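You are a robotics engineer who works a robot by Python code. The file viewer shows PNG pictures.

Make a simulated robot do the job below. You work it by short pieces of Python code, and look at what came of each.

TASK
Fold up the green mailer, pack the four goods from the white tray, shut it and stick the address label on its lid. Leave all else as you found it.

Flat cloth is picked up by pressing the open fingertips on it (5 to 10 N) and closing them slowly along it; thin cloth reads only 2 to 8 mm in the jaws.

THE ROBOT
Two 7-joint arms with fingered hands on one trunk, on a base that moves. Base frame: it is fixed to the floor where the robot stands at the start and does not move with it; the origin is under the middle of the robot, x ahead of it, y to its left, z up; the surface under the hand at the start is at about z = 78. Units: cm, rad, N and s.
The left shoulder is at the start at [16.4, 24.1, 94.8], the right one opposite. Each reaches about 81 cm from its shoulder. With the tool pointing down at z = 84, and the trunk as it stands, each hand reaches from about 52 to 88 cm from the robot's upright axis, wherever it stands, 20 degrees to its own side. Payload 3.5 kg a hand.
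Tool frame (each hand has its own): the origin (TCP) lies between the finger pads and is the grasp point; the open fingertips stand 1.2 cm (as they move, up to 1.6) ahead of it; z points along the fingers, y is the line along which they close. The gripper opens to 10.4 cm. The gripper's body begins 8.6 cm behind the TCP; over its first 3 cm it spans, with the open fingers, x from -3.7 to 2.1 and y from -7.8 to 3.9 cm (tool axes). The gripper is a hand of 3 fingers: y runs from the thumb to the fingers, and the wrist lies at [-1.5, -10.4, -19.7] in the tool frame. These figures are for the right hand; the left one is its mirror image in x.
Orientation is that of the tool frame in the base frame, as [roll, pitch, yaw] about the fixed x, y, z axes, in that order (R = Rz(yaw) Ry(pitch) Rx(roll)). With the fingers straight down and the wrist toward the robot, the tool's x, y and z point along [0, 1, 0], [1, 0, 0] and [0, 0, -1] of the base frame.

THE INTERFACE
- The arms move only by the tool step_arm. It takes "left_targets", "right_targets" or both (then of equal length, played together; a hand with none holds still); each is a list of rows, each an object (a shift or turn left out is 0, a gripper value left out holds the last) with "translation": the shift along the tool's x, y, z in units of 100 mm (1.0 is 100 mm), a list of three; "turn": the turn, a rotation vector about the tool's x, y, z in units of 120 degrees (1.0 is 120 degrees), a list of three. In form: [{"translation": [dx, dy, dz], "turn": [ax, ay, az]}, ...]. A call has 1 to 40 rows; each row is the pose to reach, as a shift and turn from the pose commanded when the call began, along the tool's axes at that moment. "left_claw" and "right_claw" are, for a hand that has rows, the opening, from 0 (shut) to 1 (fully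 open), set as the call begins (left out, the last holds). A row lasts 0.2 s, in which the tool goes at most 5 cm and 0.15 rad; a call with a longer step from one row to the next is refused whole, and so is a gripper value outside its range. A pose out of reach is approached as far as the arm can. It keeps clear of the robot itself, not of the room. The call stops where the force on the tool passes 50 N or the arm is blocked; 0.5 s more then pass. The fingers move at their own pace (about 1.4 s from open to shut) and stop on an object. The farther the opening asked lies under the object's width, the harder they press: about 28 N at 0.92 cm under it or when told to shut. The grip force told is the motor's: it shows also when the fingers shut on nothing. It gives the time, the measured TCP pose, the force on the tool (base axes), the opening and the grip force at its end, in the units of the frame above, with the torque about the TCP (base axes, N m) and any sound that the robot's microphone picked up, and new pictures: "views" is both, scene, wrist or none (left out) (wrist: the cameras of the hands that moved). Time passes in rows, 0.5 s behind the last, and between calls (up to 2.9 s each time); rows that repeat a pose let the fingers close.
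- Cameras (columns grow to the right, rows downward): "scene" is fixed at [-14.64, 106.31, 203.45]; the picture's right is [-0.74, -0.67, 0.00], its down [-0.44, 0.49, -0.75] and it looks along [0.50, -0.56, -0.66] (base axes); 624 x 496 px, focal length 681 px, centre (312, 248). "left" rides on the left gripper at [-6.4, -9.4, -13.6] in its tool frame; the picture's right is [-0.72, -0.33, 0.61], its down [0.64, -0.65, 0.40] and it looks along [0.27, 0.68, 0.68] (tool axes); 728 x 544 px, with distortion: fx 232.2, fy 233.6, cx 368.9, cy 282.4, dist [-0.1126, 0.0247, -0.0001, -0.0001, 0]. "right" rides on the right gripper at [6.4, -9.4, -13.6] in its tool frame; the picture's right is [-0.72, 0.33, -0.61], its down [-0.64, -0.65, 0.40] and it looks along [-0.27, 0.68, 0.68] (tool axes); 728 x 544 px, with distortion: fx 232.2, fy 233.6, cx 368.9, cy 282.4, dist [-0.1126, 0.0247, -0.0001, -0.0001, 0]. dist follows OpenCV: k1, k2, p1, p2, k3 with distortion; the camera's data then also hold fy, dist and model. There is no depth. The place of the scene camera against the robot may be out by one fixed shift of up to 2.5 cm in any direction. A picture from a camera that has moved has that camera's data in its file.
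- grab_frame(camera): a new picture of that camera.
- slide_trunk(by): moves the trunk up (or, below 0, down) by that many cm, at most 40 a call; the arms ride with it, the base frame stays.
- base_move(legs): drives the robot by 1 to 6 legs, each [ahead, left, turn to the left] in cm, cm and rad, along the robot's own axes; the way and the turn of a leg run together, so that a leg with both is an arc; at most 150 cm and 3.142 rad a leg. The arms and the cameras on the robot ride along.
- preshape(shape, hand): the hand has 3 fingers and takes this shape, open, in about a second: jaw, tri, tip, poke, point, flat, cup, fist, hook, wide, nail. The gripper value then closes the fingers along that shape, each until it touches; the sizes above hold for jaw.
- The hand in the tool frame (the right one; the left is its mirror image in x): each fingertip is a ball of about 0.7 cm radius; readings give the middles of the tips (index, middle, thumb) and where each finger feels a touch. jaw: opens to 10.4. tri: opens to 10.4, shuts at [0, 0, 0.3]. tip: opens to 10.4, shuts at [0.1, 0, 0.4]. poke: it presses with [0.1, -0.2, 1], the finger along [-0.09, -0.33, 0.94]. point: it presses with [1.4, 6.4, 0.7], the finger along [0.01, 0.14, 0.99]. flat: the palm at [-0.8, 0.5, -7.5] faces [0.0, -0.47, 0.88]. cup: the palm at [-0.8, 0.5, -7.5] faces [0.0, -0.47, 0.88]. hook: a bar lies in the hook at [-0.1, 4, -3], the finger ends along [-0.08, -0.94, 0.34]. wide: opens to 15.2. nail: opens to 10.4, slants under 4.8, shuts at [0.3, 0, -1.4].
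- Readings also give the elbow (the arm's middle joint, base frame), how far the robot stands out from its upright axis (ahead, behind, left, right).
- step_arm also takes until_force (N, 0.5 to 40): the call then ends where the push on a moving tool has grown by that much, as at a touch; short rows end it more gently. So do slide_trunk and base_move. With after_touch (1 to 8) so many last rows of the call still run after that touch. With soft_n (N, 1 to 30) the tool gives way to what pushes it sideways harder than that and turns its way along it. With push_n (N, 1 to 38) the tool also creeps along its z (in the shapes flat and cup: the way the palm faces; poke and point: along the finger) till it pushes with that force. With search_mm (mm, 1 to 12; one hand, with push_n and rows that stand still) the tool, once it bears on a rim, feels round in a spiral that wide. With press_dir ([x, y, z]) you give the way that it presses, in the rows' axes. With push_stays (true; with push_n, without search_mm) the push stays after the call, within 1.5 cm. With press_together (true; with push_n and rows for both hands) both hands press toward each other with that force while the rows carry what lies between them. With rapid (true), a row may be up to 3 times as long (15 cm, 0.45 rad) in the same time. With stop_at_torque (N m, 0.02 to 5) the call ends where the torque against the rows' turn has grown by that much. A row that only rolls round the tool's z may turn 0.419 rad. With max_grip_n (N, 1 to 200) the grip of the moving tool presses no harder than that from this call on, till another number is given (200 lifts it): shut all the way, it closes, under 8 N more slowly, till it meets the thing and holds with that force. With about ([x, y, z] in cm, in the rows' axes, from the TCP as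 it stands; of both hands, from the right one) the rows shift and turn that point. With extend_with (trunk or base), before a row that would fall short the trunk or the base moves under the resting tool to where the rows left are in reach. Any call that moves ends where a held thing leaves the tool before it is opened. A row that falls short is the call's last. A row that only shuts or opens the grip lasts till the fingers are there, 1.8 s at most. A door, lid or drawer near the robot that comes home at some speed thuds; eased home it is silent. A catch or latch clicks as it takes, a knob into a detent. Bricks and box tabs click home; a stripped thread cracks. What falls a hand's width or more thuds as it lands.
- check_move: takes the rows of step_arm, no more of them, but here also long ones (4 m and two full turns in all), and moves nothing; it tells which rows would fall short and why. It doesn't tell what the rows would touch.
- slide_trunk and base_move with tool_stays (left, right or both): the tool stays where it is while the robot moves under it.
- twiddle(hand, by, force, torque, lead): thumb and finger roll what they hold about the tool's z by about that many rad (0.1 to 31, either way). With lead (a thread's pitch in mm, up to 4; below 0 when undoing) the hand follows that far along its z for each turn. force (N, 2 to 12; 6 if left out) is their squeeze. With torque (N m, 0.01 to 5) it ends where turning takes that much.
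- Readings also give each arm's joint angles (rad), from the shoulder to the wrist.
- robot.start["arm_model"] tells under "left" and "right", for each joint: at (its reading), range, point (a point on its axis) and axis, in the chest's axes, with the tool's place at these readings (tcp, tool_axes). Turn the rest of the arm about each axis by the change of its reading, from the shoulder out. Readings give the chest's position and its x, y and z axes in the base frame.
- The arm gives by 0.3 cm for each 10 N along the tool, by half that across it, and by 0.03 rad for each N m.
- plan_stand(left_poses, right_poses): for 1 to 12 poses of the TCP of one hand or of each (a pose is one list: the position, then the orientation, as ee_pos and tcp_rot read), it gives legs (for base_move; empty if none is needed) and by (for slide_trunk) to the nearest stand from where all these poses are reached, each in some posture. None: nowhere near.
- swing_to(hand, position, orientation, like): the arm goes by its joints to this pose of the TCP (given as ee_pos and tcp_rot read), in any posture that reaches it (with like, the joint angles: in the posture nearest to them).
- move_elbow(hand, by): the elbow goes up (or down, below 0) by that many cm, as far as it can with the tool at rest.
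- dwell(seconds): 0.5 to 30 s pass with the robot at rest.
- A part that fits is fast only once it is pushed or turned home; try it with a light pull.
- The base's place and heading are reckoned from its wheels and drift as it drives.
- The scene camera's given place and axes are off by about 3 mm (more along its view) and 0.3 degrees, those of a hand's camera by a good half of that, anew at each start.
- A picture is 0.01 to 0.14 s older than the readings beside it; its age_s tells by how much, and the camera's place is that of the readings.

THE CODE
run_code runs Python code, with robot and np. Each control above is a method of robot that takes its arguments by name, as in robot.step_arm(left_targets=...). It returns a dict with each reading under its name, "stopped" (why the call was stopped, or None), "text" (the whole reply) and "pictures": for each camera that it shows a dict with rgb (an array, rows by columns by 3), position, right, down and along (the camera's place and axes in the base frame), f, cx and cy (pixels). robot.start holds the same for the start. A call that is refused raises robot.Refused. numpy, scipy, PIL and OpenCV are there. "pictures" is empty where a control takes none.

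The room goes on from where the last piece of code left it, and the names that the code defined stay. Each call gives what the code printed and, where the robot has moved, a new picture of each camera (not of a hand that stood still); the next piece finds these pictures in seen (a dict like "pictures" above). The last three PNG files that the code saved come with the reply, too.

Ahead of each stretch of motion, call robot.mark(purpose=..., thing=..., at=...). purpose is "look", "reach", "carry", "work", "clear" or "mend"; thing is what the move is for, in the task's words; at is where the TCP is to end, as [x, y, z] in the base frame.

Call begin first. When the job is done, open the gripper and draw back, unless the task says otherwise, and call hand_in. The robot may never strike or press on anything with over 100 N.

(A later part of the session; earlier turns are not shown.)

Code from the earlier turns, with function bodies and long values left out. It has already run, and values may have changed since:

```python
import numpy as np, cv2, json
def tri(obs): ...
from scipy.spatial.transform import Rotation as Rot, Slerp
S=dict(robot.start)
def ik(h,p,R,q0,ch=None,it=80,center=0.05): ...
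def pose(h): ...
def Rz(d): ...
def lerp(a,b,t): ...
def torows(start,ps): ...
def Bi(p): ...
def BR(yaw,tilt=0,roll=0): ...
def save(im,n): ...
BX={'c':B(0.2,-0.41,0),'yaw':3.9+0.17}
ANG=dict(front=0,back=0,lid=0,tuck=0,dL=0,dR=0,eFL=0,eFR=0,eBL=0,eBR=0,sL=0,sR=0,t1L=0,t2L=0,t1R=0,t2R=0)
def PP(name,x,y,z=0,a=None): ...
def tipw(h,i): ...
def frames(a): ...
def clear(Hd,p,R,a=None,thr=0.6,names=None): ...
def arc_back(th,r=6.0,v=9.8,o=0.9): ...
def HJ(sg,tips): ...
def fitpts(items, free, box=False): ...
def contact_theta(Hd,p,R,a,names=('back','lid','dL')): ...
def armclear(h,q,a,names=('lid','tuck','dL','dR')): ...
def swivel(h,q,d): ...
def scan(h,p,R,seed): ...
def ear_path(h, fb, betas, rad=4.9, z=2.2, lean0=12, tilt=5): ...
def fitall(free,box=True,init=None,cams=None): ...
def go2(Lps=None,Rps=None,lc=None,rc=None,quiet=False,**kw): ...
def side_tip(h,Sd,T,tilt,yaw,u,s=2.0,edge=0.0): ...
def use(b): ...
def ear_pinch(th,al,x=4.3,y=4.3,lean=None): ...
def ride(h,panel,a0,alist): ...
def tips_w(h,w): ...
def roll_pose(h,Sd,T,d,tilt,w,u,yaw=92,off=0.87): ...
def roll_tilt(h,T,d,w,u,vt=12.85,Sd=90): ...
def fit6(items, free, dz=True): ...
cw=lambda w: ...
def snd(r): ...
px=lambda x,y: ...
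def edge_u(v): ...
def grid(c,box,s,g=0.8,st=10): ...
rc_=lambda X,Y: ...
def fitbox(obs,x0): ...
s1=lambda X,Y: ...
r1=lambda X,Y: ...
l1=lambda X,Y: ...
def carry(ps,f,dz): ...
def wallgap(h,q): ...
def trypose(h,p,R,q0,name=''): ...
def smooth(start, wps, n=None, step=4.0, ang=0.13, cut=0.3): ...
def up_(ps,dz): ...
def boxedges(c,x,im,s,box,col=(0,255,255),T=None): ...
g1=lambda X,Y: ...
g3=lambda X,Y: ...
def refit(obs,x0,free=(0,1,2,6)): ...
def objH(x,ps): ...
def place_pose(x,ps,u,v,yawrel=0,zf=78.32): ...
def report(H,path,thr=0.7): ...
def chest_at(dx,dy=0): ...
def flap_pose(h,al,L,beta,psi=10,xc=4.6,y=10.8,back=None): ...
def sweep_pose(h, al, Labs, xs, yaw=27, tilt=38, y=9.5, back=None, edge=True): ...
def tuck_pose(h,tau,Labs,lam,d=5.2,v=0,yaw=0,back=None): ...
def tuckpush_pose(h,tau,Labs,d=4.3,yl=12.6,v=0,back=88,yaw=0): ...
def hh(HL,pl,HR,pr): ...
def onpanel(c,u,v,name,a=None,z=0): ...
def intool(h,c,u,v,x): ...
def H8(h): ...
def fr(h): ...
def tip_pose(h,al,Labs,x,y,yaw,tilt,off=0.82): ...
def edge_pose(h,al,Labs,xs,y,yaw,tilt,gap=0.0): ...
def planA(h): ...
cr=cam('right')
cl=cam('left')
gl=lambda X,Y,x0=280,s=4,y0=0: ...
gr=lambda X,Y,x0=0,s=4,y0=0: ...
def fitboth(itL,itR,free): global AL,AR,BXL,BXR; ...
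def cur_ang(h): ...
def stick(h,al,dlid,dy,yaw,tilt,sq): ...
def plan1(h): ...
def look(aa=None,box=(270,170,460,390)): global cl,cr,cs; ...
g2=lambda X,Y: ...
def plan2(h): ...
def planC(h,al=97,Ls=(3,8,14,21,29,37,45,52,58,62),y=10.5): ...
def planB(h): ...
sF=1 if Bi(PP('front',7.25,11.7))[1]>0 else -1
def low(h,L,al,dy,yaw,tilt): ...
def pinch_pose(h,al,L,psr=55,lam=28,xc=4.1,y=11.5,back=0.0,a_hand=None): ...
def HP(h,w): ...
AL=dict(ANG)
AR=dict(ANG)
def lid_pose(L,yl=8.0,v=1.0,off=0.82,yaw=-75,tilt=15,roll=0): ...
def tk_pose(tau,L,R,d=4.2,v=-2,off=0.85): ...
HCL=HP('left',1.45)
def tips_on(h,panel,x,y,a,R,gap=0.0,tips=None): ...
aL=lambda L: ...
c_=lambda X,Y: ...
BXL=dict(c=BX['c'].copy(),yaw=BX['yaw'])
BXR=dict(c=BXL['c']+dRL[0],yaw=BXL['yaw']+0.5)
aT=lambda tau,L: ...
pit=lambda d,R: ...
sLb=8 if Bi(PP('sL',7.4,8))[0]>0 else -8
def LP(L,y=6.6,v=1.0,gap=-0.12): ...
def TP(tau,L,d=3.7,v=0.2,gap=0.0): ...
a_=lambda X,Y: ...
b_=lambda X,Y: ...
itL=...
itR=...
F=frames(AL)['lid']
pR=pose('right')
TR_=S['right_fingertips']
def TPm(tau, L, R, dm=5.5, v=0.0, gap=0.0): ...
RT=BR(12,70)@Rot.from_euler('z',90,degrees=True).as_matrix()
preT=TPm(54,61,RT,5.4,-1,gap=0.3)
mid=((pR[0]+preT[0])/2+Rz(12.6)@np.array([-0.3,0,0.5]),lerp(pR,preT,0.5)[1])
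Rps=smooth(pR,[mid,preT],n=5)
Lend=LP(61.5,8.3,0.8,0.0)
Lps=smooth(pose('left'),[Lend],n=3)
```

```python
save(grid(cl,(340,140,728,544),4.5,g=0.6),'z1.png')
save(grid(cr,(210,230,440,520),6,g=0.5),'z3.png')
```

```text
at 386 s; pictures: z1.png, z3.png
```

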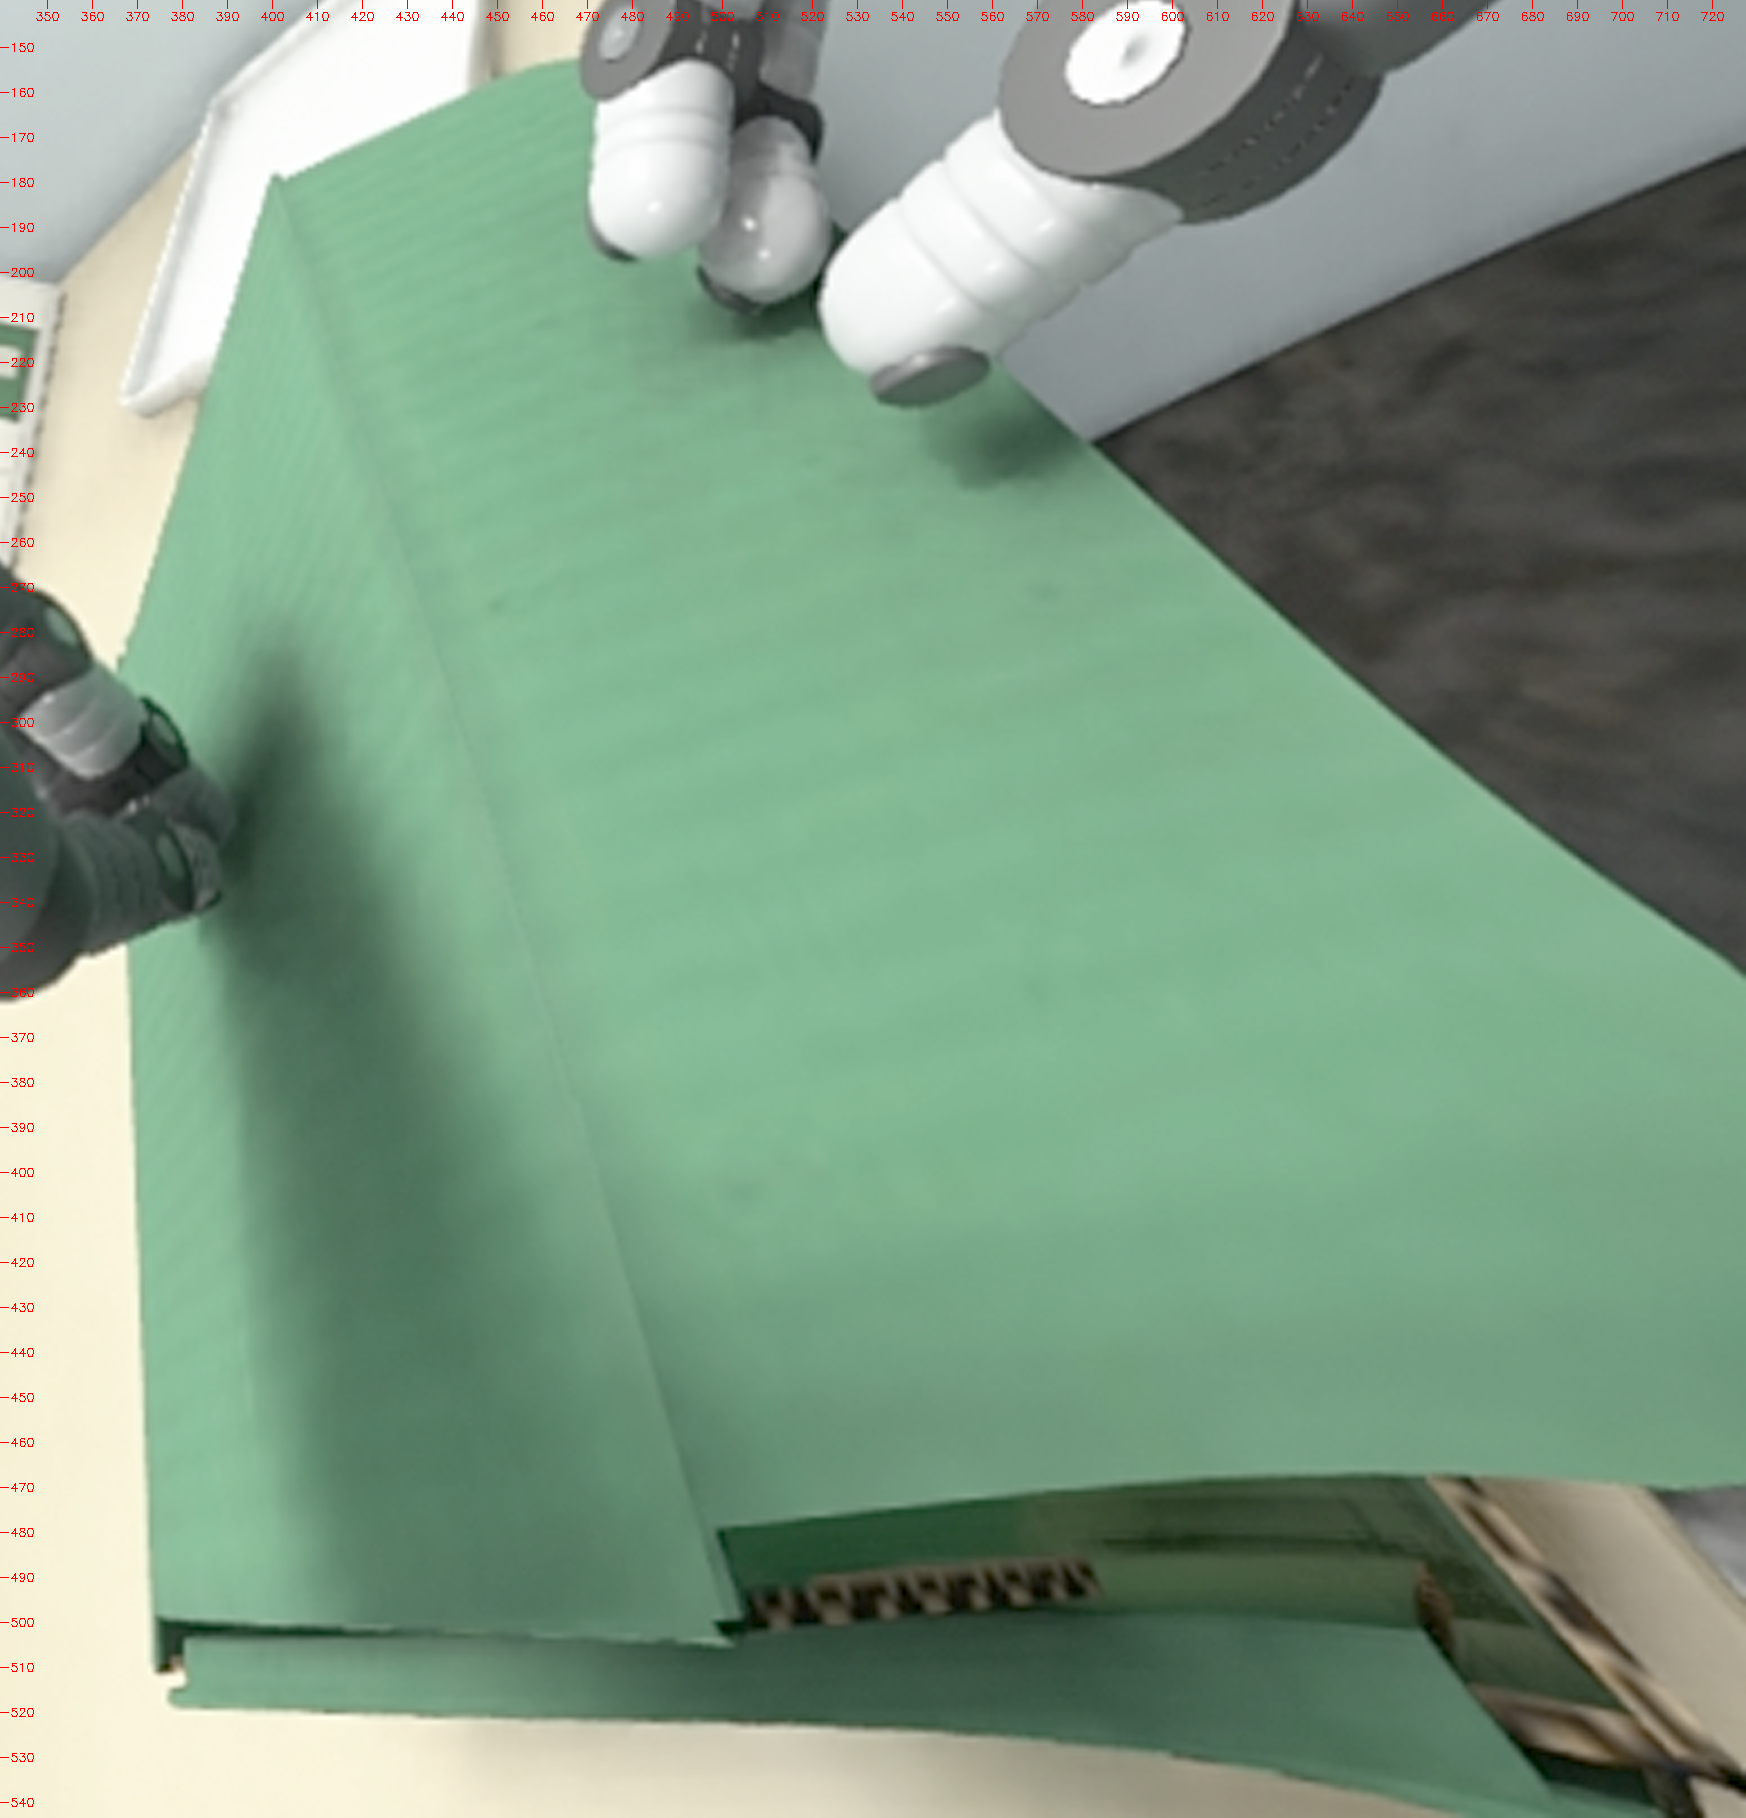

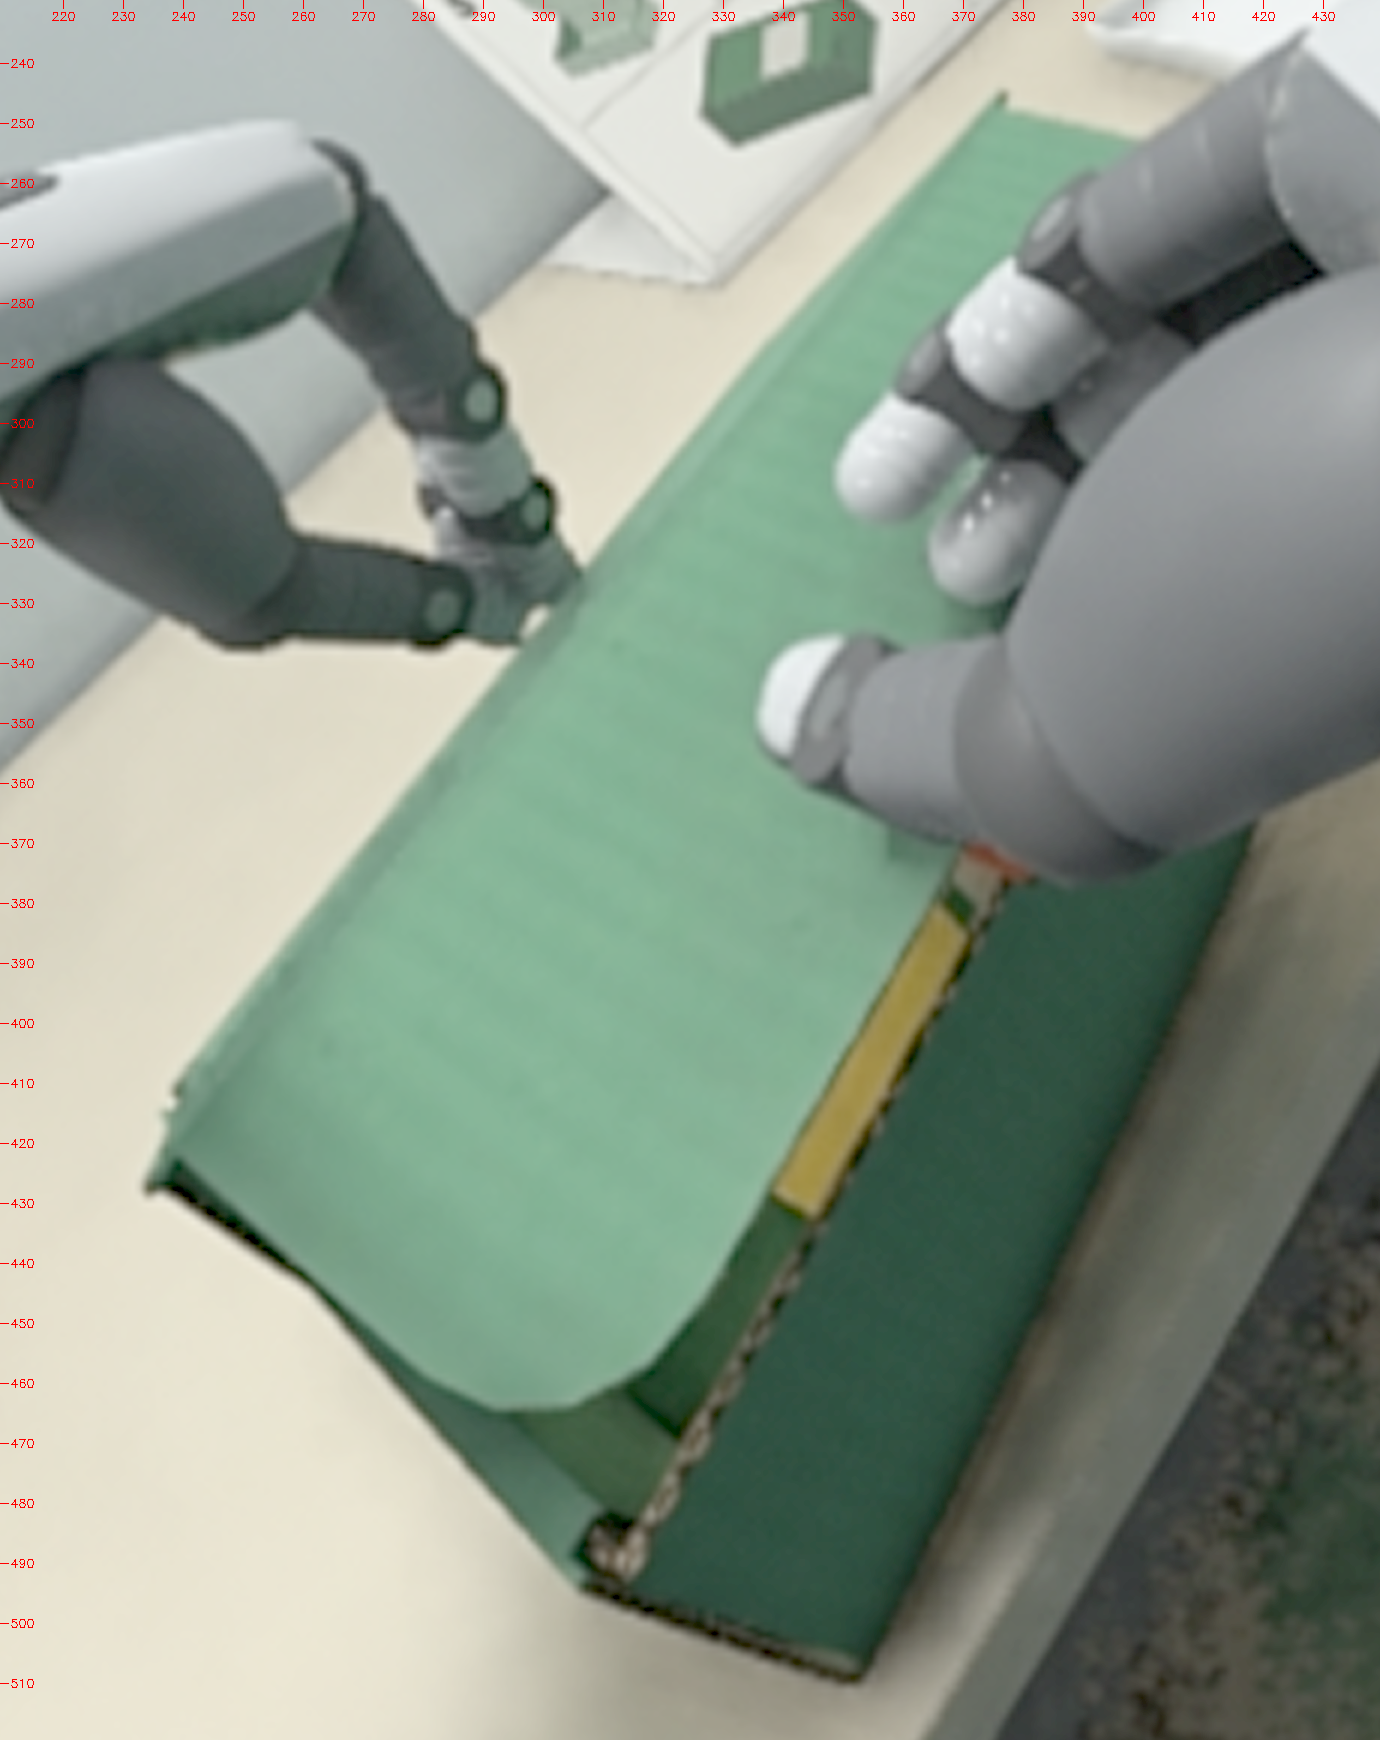

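```python
a_=lambda X,Y:gl(X,Y,340,4.5,140);b_=lambda X,Y:gr(X,Y,210,6,230)
use(BXR)
for nm,pl,pr in[('crease L',(717,1529),(173,1157)),('crease R',(276,175),(1004,92)),('hinge L',(156,1671),(177,1088)),('wall back L',(168,1702),(163,1115))]:
    P_,e=tri([(cl,*a_(*pl)),(cr,*b_(*pr))]);print(nm,Bi(P_).round(2),np.round(e,2))
itL=[(cl,'lid',(15.5,-10.9,-0.12),a_(276,175)),(cl,'lid',(15.5,10.45,-0.12),a_(717,1529)),(cl,'lid',(0,10.9,-0.12),a_(157,1617)),(cl,'back',(7.33,11.7,-0.12),a_(156,1671)),(cl,'dL',(6.4,-12.5,0),a_(1098,1578)),(cl,'sL',(7.45,sLb,-0.12),a_(168,1702)),(cl,'front',(7.25,11.7*sF,0),a_(1700,1765))]
itR=[(cr,'lid',(15.5,-10.9,-0.12),b_(1004,92)),(cr,'lid',(15.5,10.45,-0.12),b_(173,1157)),(cr,'back',(7.33,11.7,-0.12),b_(177,1088)),(cr,'front',(7.25,11.7*sF,0),b_(620,1570)),(cr,'sL',(7.45,-sLb,-0.12),b_(582,1587)),(cr,'base',(-8,11.95,-0.12),b_(858,1678))]
s=fit6(itL+itR,['lid']);print(s.fun.round(1));BXL=dict(c=BX['c'].copy(),yaw=BX['yaw']);BXR=dict(c=BX['c'].copy(),yaw=BX['yaw'])
for tau in(48,51,54):
    print(tau,[onpanel(cl,*a_(*x),'tuck',{'tuck':tau},z=-0.12)[:2] for x in[(1300,620),(1700,945)]],[onpanel(cr,*b_(*x),'tuck',{'tuck':tau},z=-0.12)[:2] for x in[(850,1060),(710,1295),(655,1363),(580,1405),(500,1410),(425,1380)]])
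F=frames(ANG)['lid']
for i in range(3): print((np.linalg.inv(F)@np.r_[tipw('left',i),1])[:3].round(2))
F=frames({**ANG,'tuck':51})['tuck']
for i in range(3): print((np.linalg.inv(F)@np.r_[tipw('right',i),1])[:3].round(2))
```

```text
crease L [-5.21 10.26 14.49] [0.09 0.09]
crease R [ -5.08 -11.03  14.48] [0.01 0.01]
hinge L [ 8.38 11.47  7.34] [0.02 0.02]
wall back L [ 7.95 11.91  7.46] [0.08 0.08]
{'lid': np.float64(69.3)} [46.08  6.58 78.18] 12.8 rms 2.3
[ 1.3  4.  -1.6  0.8 -3.5 -0.7 -2.2  0.1 -6.7 -2.1  0.6  0.8  3.6  0.2  0.6  2.2  4.2 -1.1  0.1 -0.7  2.2 -0.1  0.2 -1.7  3.6 -0.6 -0.3]
48 [array([6.93, 5.25]), array([6.83, 8.11])] [array([6.69, 5.51]), array([6.64, 8.34]), array([6.48, 9.17]), array([6.  , 9.91]), array([ 5.25, 10.41]), array([ 4.31, 10.66])]
51 [array([7.19, 5.04]), array([7.08, 8.02])] [array([6.57, 5.47]), array([6.51, 8.35]), array([6.36, 9.2 ]), array([5.88, 9.95]), array([ 5.13, 10.46]), array([ 4.2 , 10.69])]
54 [array([7.48, 4.82]), array([7.36, 7.92])] [array([6.47, 5.42]), array([6.41, 8.36]), array([6.26, 9.23]), array([5.78, 9.99]), array([ 5.03, 10.5 ]), array([ 4.1 , 10.73])]
[ 9.05  0.35 -1.12]
[ 7.79  0.9  -1.89]
[ 8.7   1.2  -1.39]
[ 3.97 -0.75 -2.92]
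[ 5.04 -0.79 -1.73]
[ 5.02  2.5  -2.89]
at 386 s; pictures: none, as the robot has not moved
```

```python
s=fit6(itL+itR,['lid','back']);print(s.fun.round(1));BXL=dict(c=BX['c'].copy(),yaw=BX['yaw']);BXR=dict(c=BX['c'].copy(),yaw=BX['yaw'])
L1=ANG['lid']+ANG['back']-90;ANG['tuck']=48.5;print('L',L1,'wall top',Bi(PP('front',7.25,5)).round(2))
F=frames(ANG)['lid'];print([(np.linalg.inv(F)@np.r_[tipw('left',i),1])[:3].round(2) for i in range(3)])
F=frames(ANG)['tuck'];print([(np.linalg.inv(F)@np.r_[tipw('right',i),1])[:3].round(2) for i in range(3)])
TR_=S['right_fingertips'];RT=pose('right')[1]
ks=[(50,5.6),(57,5.6),(65,5.55),(73,5.5),(81,5.45),(88,5.4),(94,5.35),(98,5.3),(100,5.3)]
Rps=[TPm(tau,L1,RT,dm,-0.7,0.0) for tau,dm in ks]
for (tau,dm),ps in zip(ks,Rps): print(tau,Bi(ps[0]).round(2),clear(HP('right',3.3),*ps,a=aT(tau,L1),thr=0.9),'tip',Bi(PP('tuck',6.65,0,0,aT(tau,L1))).round(2))
Lend=LP(L1+0.5,8.5,0.4,-0.12);print(Bi(pose('left')[0]).round(2),Bi(Lend[0]).round(2))
print(robot.check_move(right_targets=torows(pose('right'),Rps))['text'])
```

```text
{'lid': np.float64(64.7), 'back': np.float64(87.5)} [46.14  6.61 78.2 ] 12.7 rms 1.0
[ 0.5  0.1 -0.3  1.7 -1.1 -0.6  0.1  0.3  0.7 -1.2 -0.4  0.9 -0.2  0.8  0.6 -0.2  1.4 -1.8  0.6  0.2  1.2 -0.4 -0.8 -2.   2.7 -0.8  0. ]
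L 62.25605591652277 wall top [-8.49 -5.    7.14]
[array([ 8.74,  0.33, -1.05]), array([ 7.5 ,  0.89, -1.85]), array([ 8.39,  1.18, -1.32])]
[array([ 4.07, -0.78, -2.27]), array([ 5.07, -0.82, -1.01]), array([ 5.13,  2.46, -2.17])]
50 [-11.32   0.84  14.26] {'middle/tuck': 0.1} tip [-11.55  -0.    11.88]
57 [-11.12   0.84  13.6 ] {'middle/tuck': 0.1} tip [-11.19  -0.    11.15]
65 [-10.76   0.84  12.91] {'middle/tuck': 0.1} tip [-10.69  -0.    10.38]
73 [-10.3    0.84  12.28] {'index/tuck': 0.8, 'middle/tuck': 0.1} tip [-10.07  -0.     9.68]
81 [-9.77  0.84 11.73] {'index/tuck': 0.6, 'middle/tuck': 0.1} tip [-9.37 -0.    9.07]
88 [-9.25  0.84 11.32] {'index/tuck': 0.4, 'middle/tuck': 0.1} tip [-8.69 -0.    8.63]
94 [-8.76  0.84 11.03] {'index/tuck': 0.2, 'middle/tuck': 0.1} tip [-8.07 -0.    8.32]
98 [-8.42  0.84 10.88] {'index/tuck': 0.1, 'middle/tuck': 0.1, 'thumb/tuck': 0.9} tip [-7.64 -0.    8.14]
100 [-8.26  0.84 10.79] {'index/tuck': 0.1, 'middle/tuck': 0.1, 'thumb/tuck': 0.9} tip [-7.42 -0.    8.07]
[ 1.39  0.78 12.58] [ 0.93  0.38 12.34]
every row is in reach
right fingertips at the last pose, as now bent (base frame): [[39.2, 4.5, 89.4], [38.7, 4.2, 87.8], [37.6, 7.3, 88.9]]
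at 386 s; pictures: scene
```

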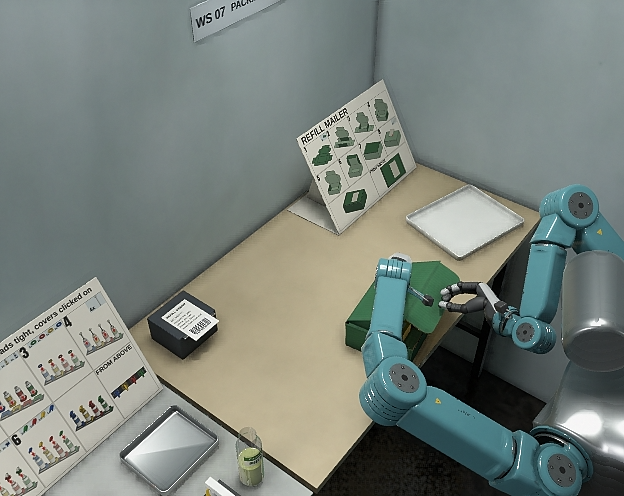

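```python
Lps=[LP(L1,7.6,0.4,0.2),LP(L1,6.2,0.3,0.12),LP(L1,5.7,0.3,-0.1),LP(L1,5.7,0.3,-0.2)]
Rps=[lerp(pose('right'),TPm(49,L1,RT,5.6,-0.7,0.15),0.6)]+[TPm(tau,L1,RT,dm,-0.7,0.0) for tau,dm in ks]
robot.mark(purpose='work',thing='tuck flap of the mailer',at=Rps[-1][0].round(1).tolist())
r=go2(Lps,Rps)
ANG.update(tuck=99)
look()
save(grid(cl,(330,150,728,544),4.5,g=0.6),'z1.png')
```

```text
t 388.2 stopped: None
  left [49.47, 7.61, 89.29] rot [2.931, -0.138, 0.472] F [3.2, 0.4, 2.7] T [-0.03, -0.06, 0.01] op 0.0 grip 12.2 elb [24.31, 41.86, 106.14]
     tips [[-0.54, 0.27, 0.34], [1.02, 0.08, 0.39], [0.09, -0.43, 0.2]] q [2.356, 0.426, -1.799, 1.44, 1.927, -0.691, -0.185]
  right [37.73, 5.51, 89.11] rot [-3.125, -1.22, 0.415] F [-4.3, -0.5, 1.4] T [0.01, 0.01, -0.06] op 1.79 grip 0.0 elb [22.82, -13.93, 111.93]
     tips [[0.55, 1.65, 0.41], [-1.08, 1.7, 0.42], [0.0, -1.72, 0.34]] q [2.578, 0.0, -2.04, 2.255, -2.196, 1.85, 0.688]
   right_touch : [[0.57, 1.72, 1.21], [-1.31, 1.4, 1.11], None]
   left joints allow a turn about the tool's z of : [1.047, -2.618]
   right joints allow a turn about the tool's z of : [4.538, -1.047]
at 388 s; pictures: scene, right, left, lr.png, s_box.png, z1.png
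```

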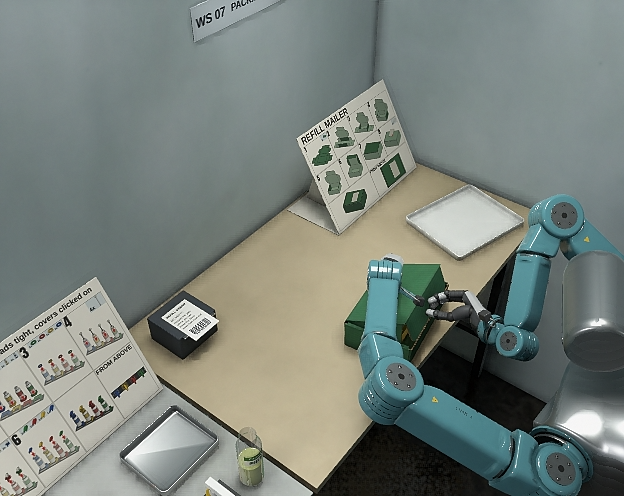

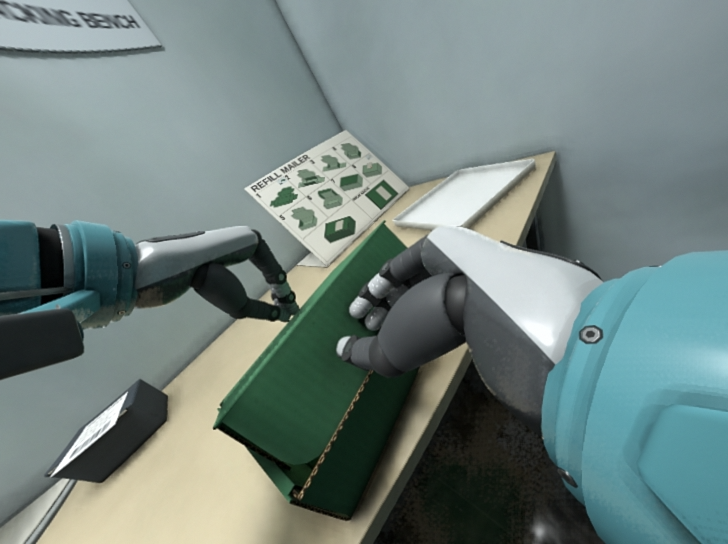

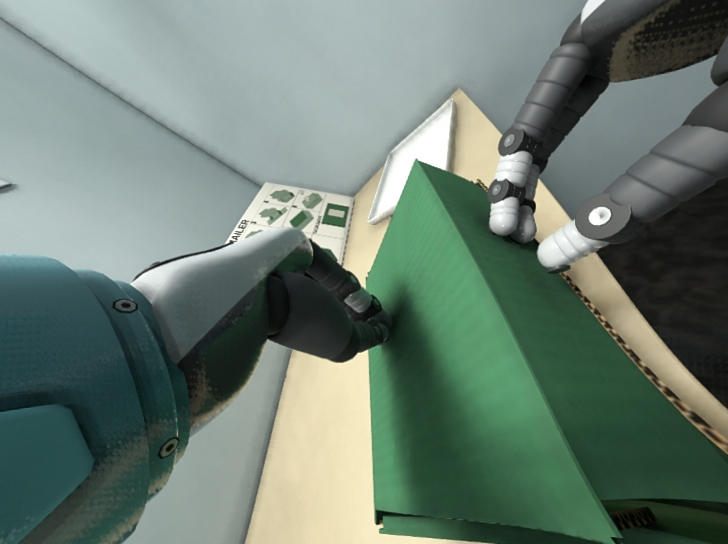

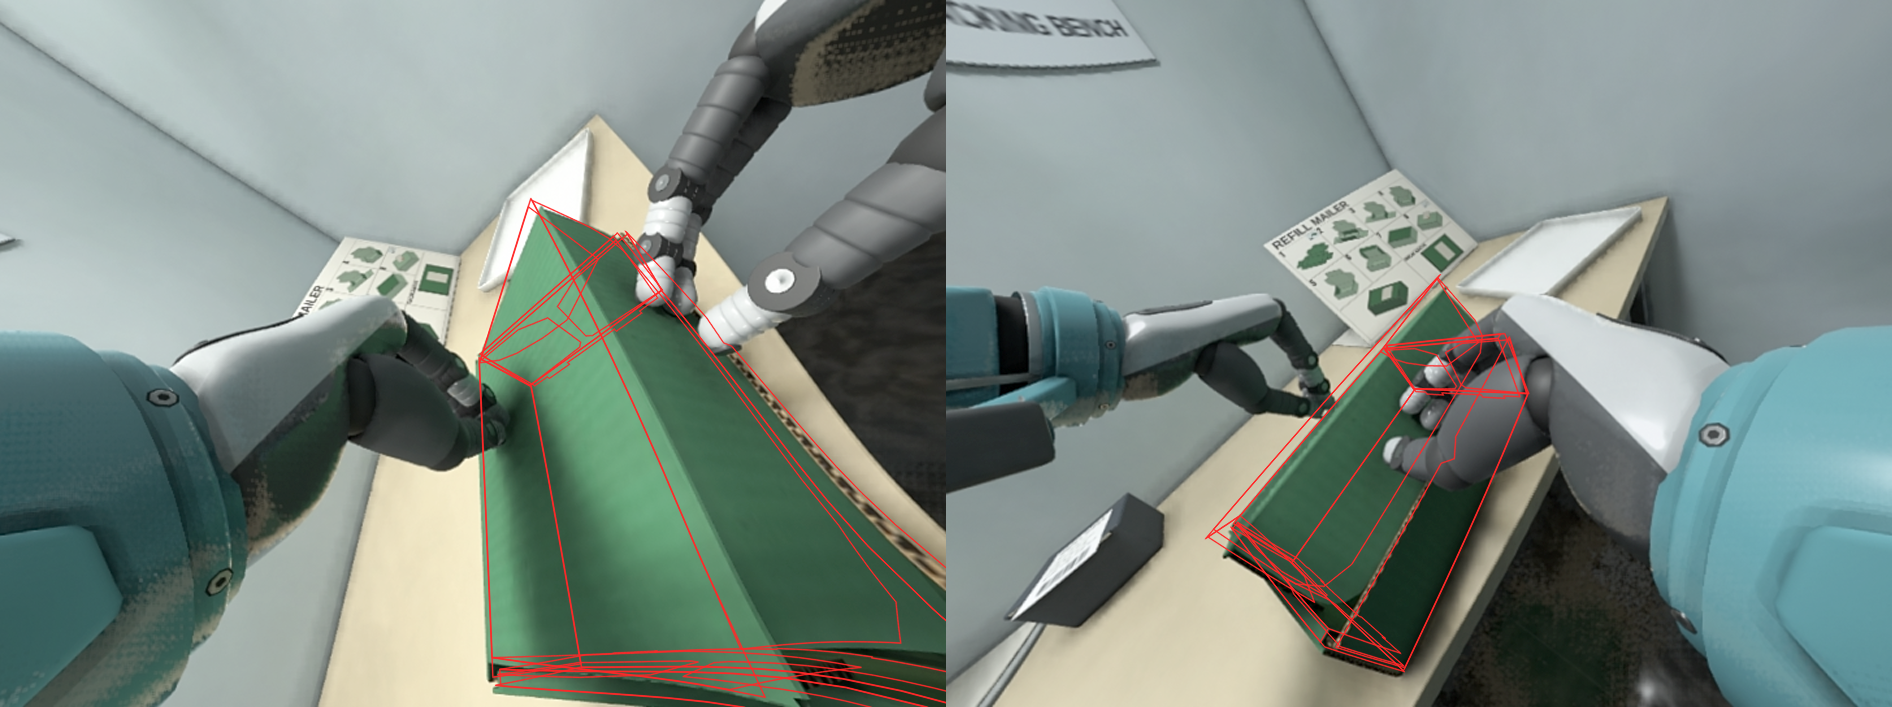

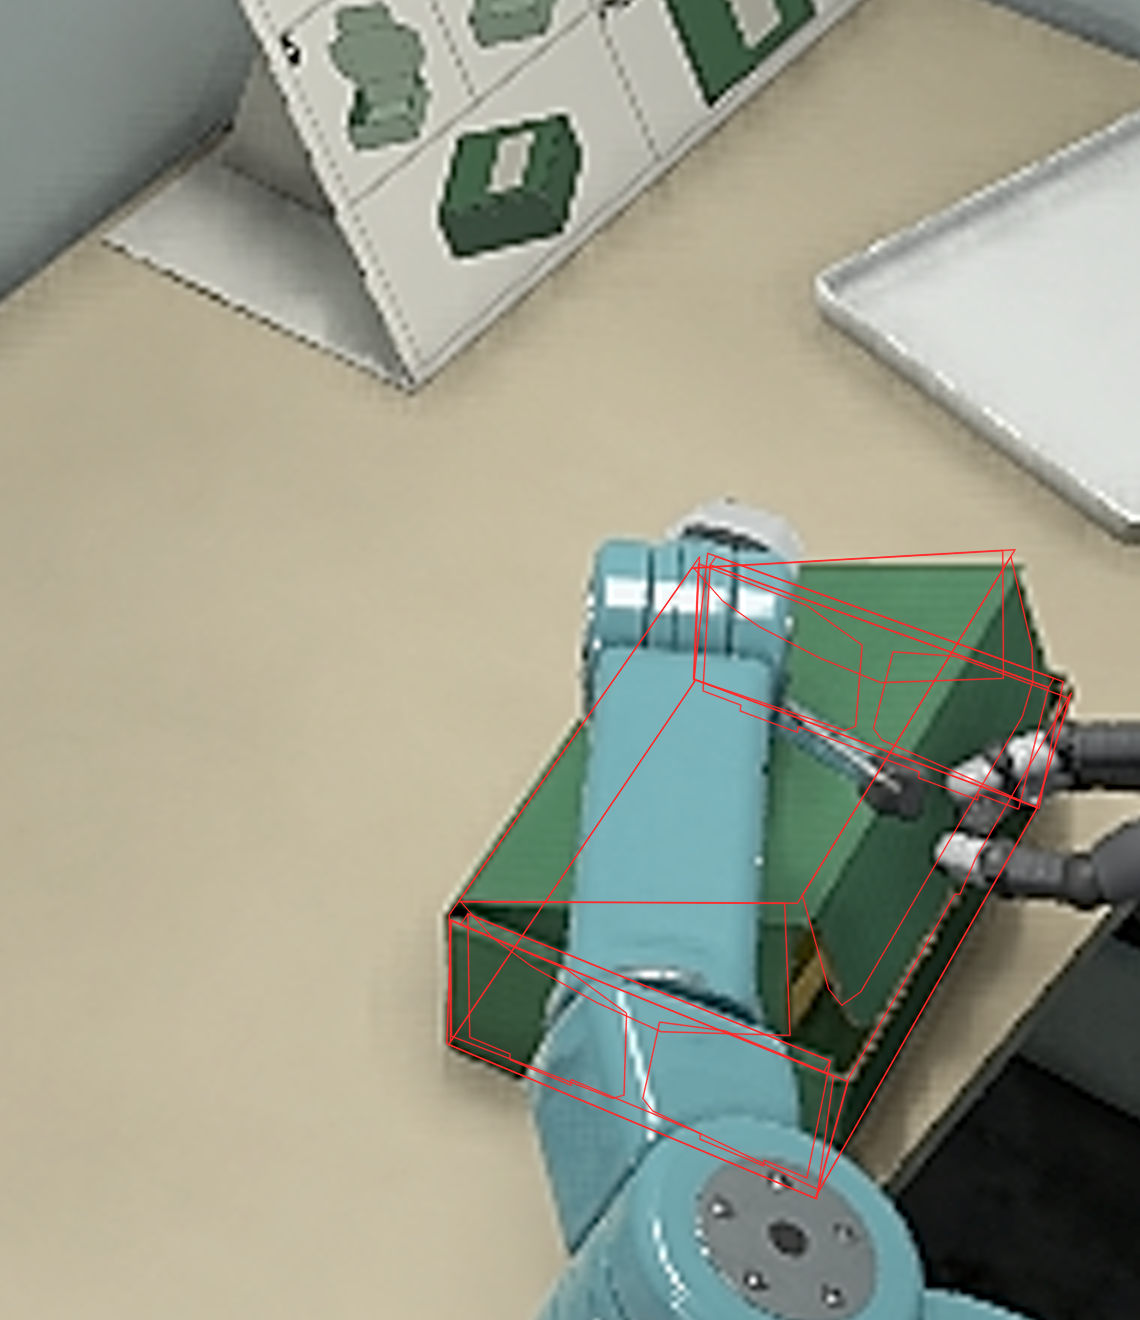

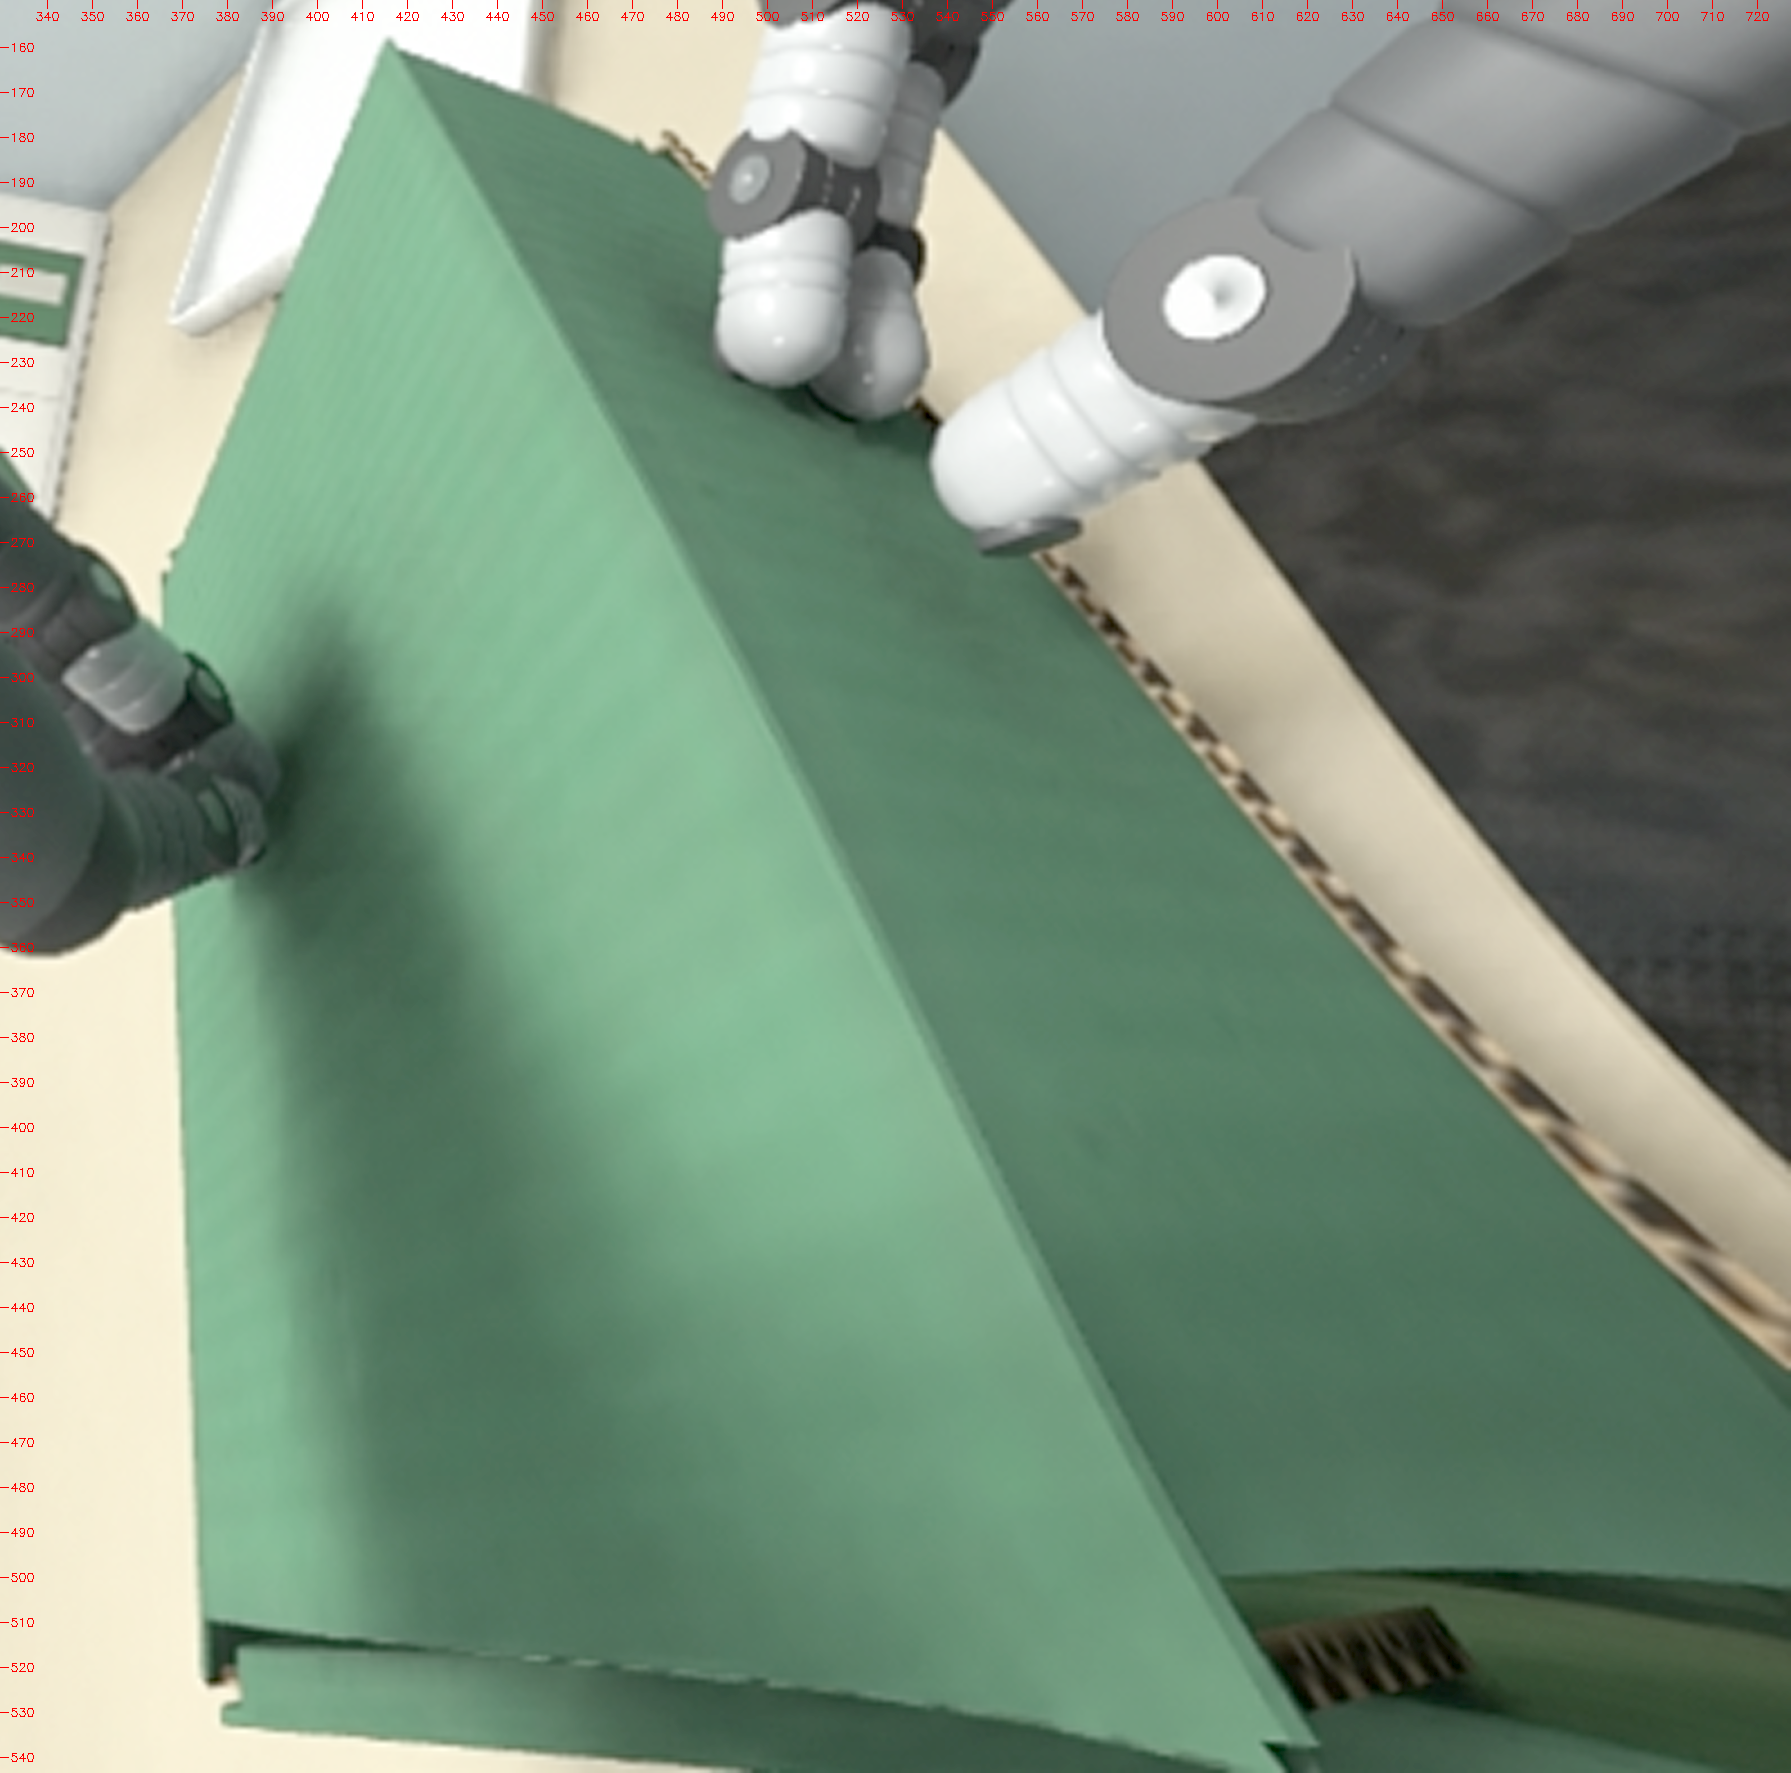

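```python
save(grid(cr,(205,340,385,530),9,g=0.45),'z3.png')
```

```text
at 388 s; pictures: z3.png
```

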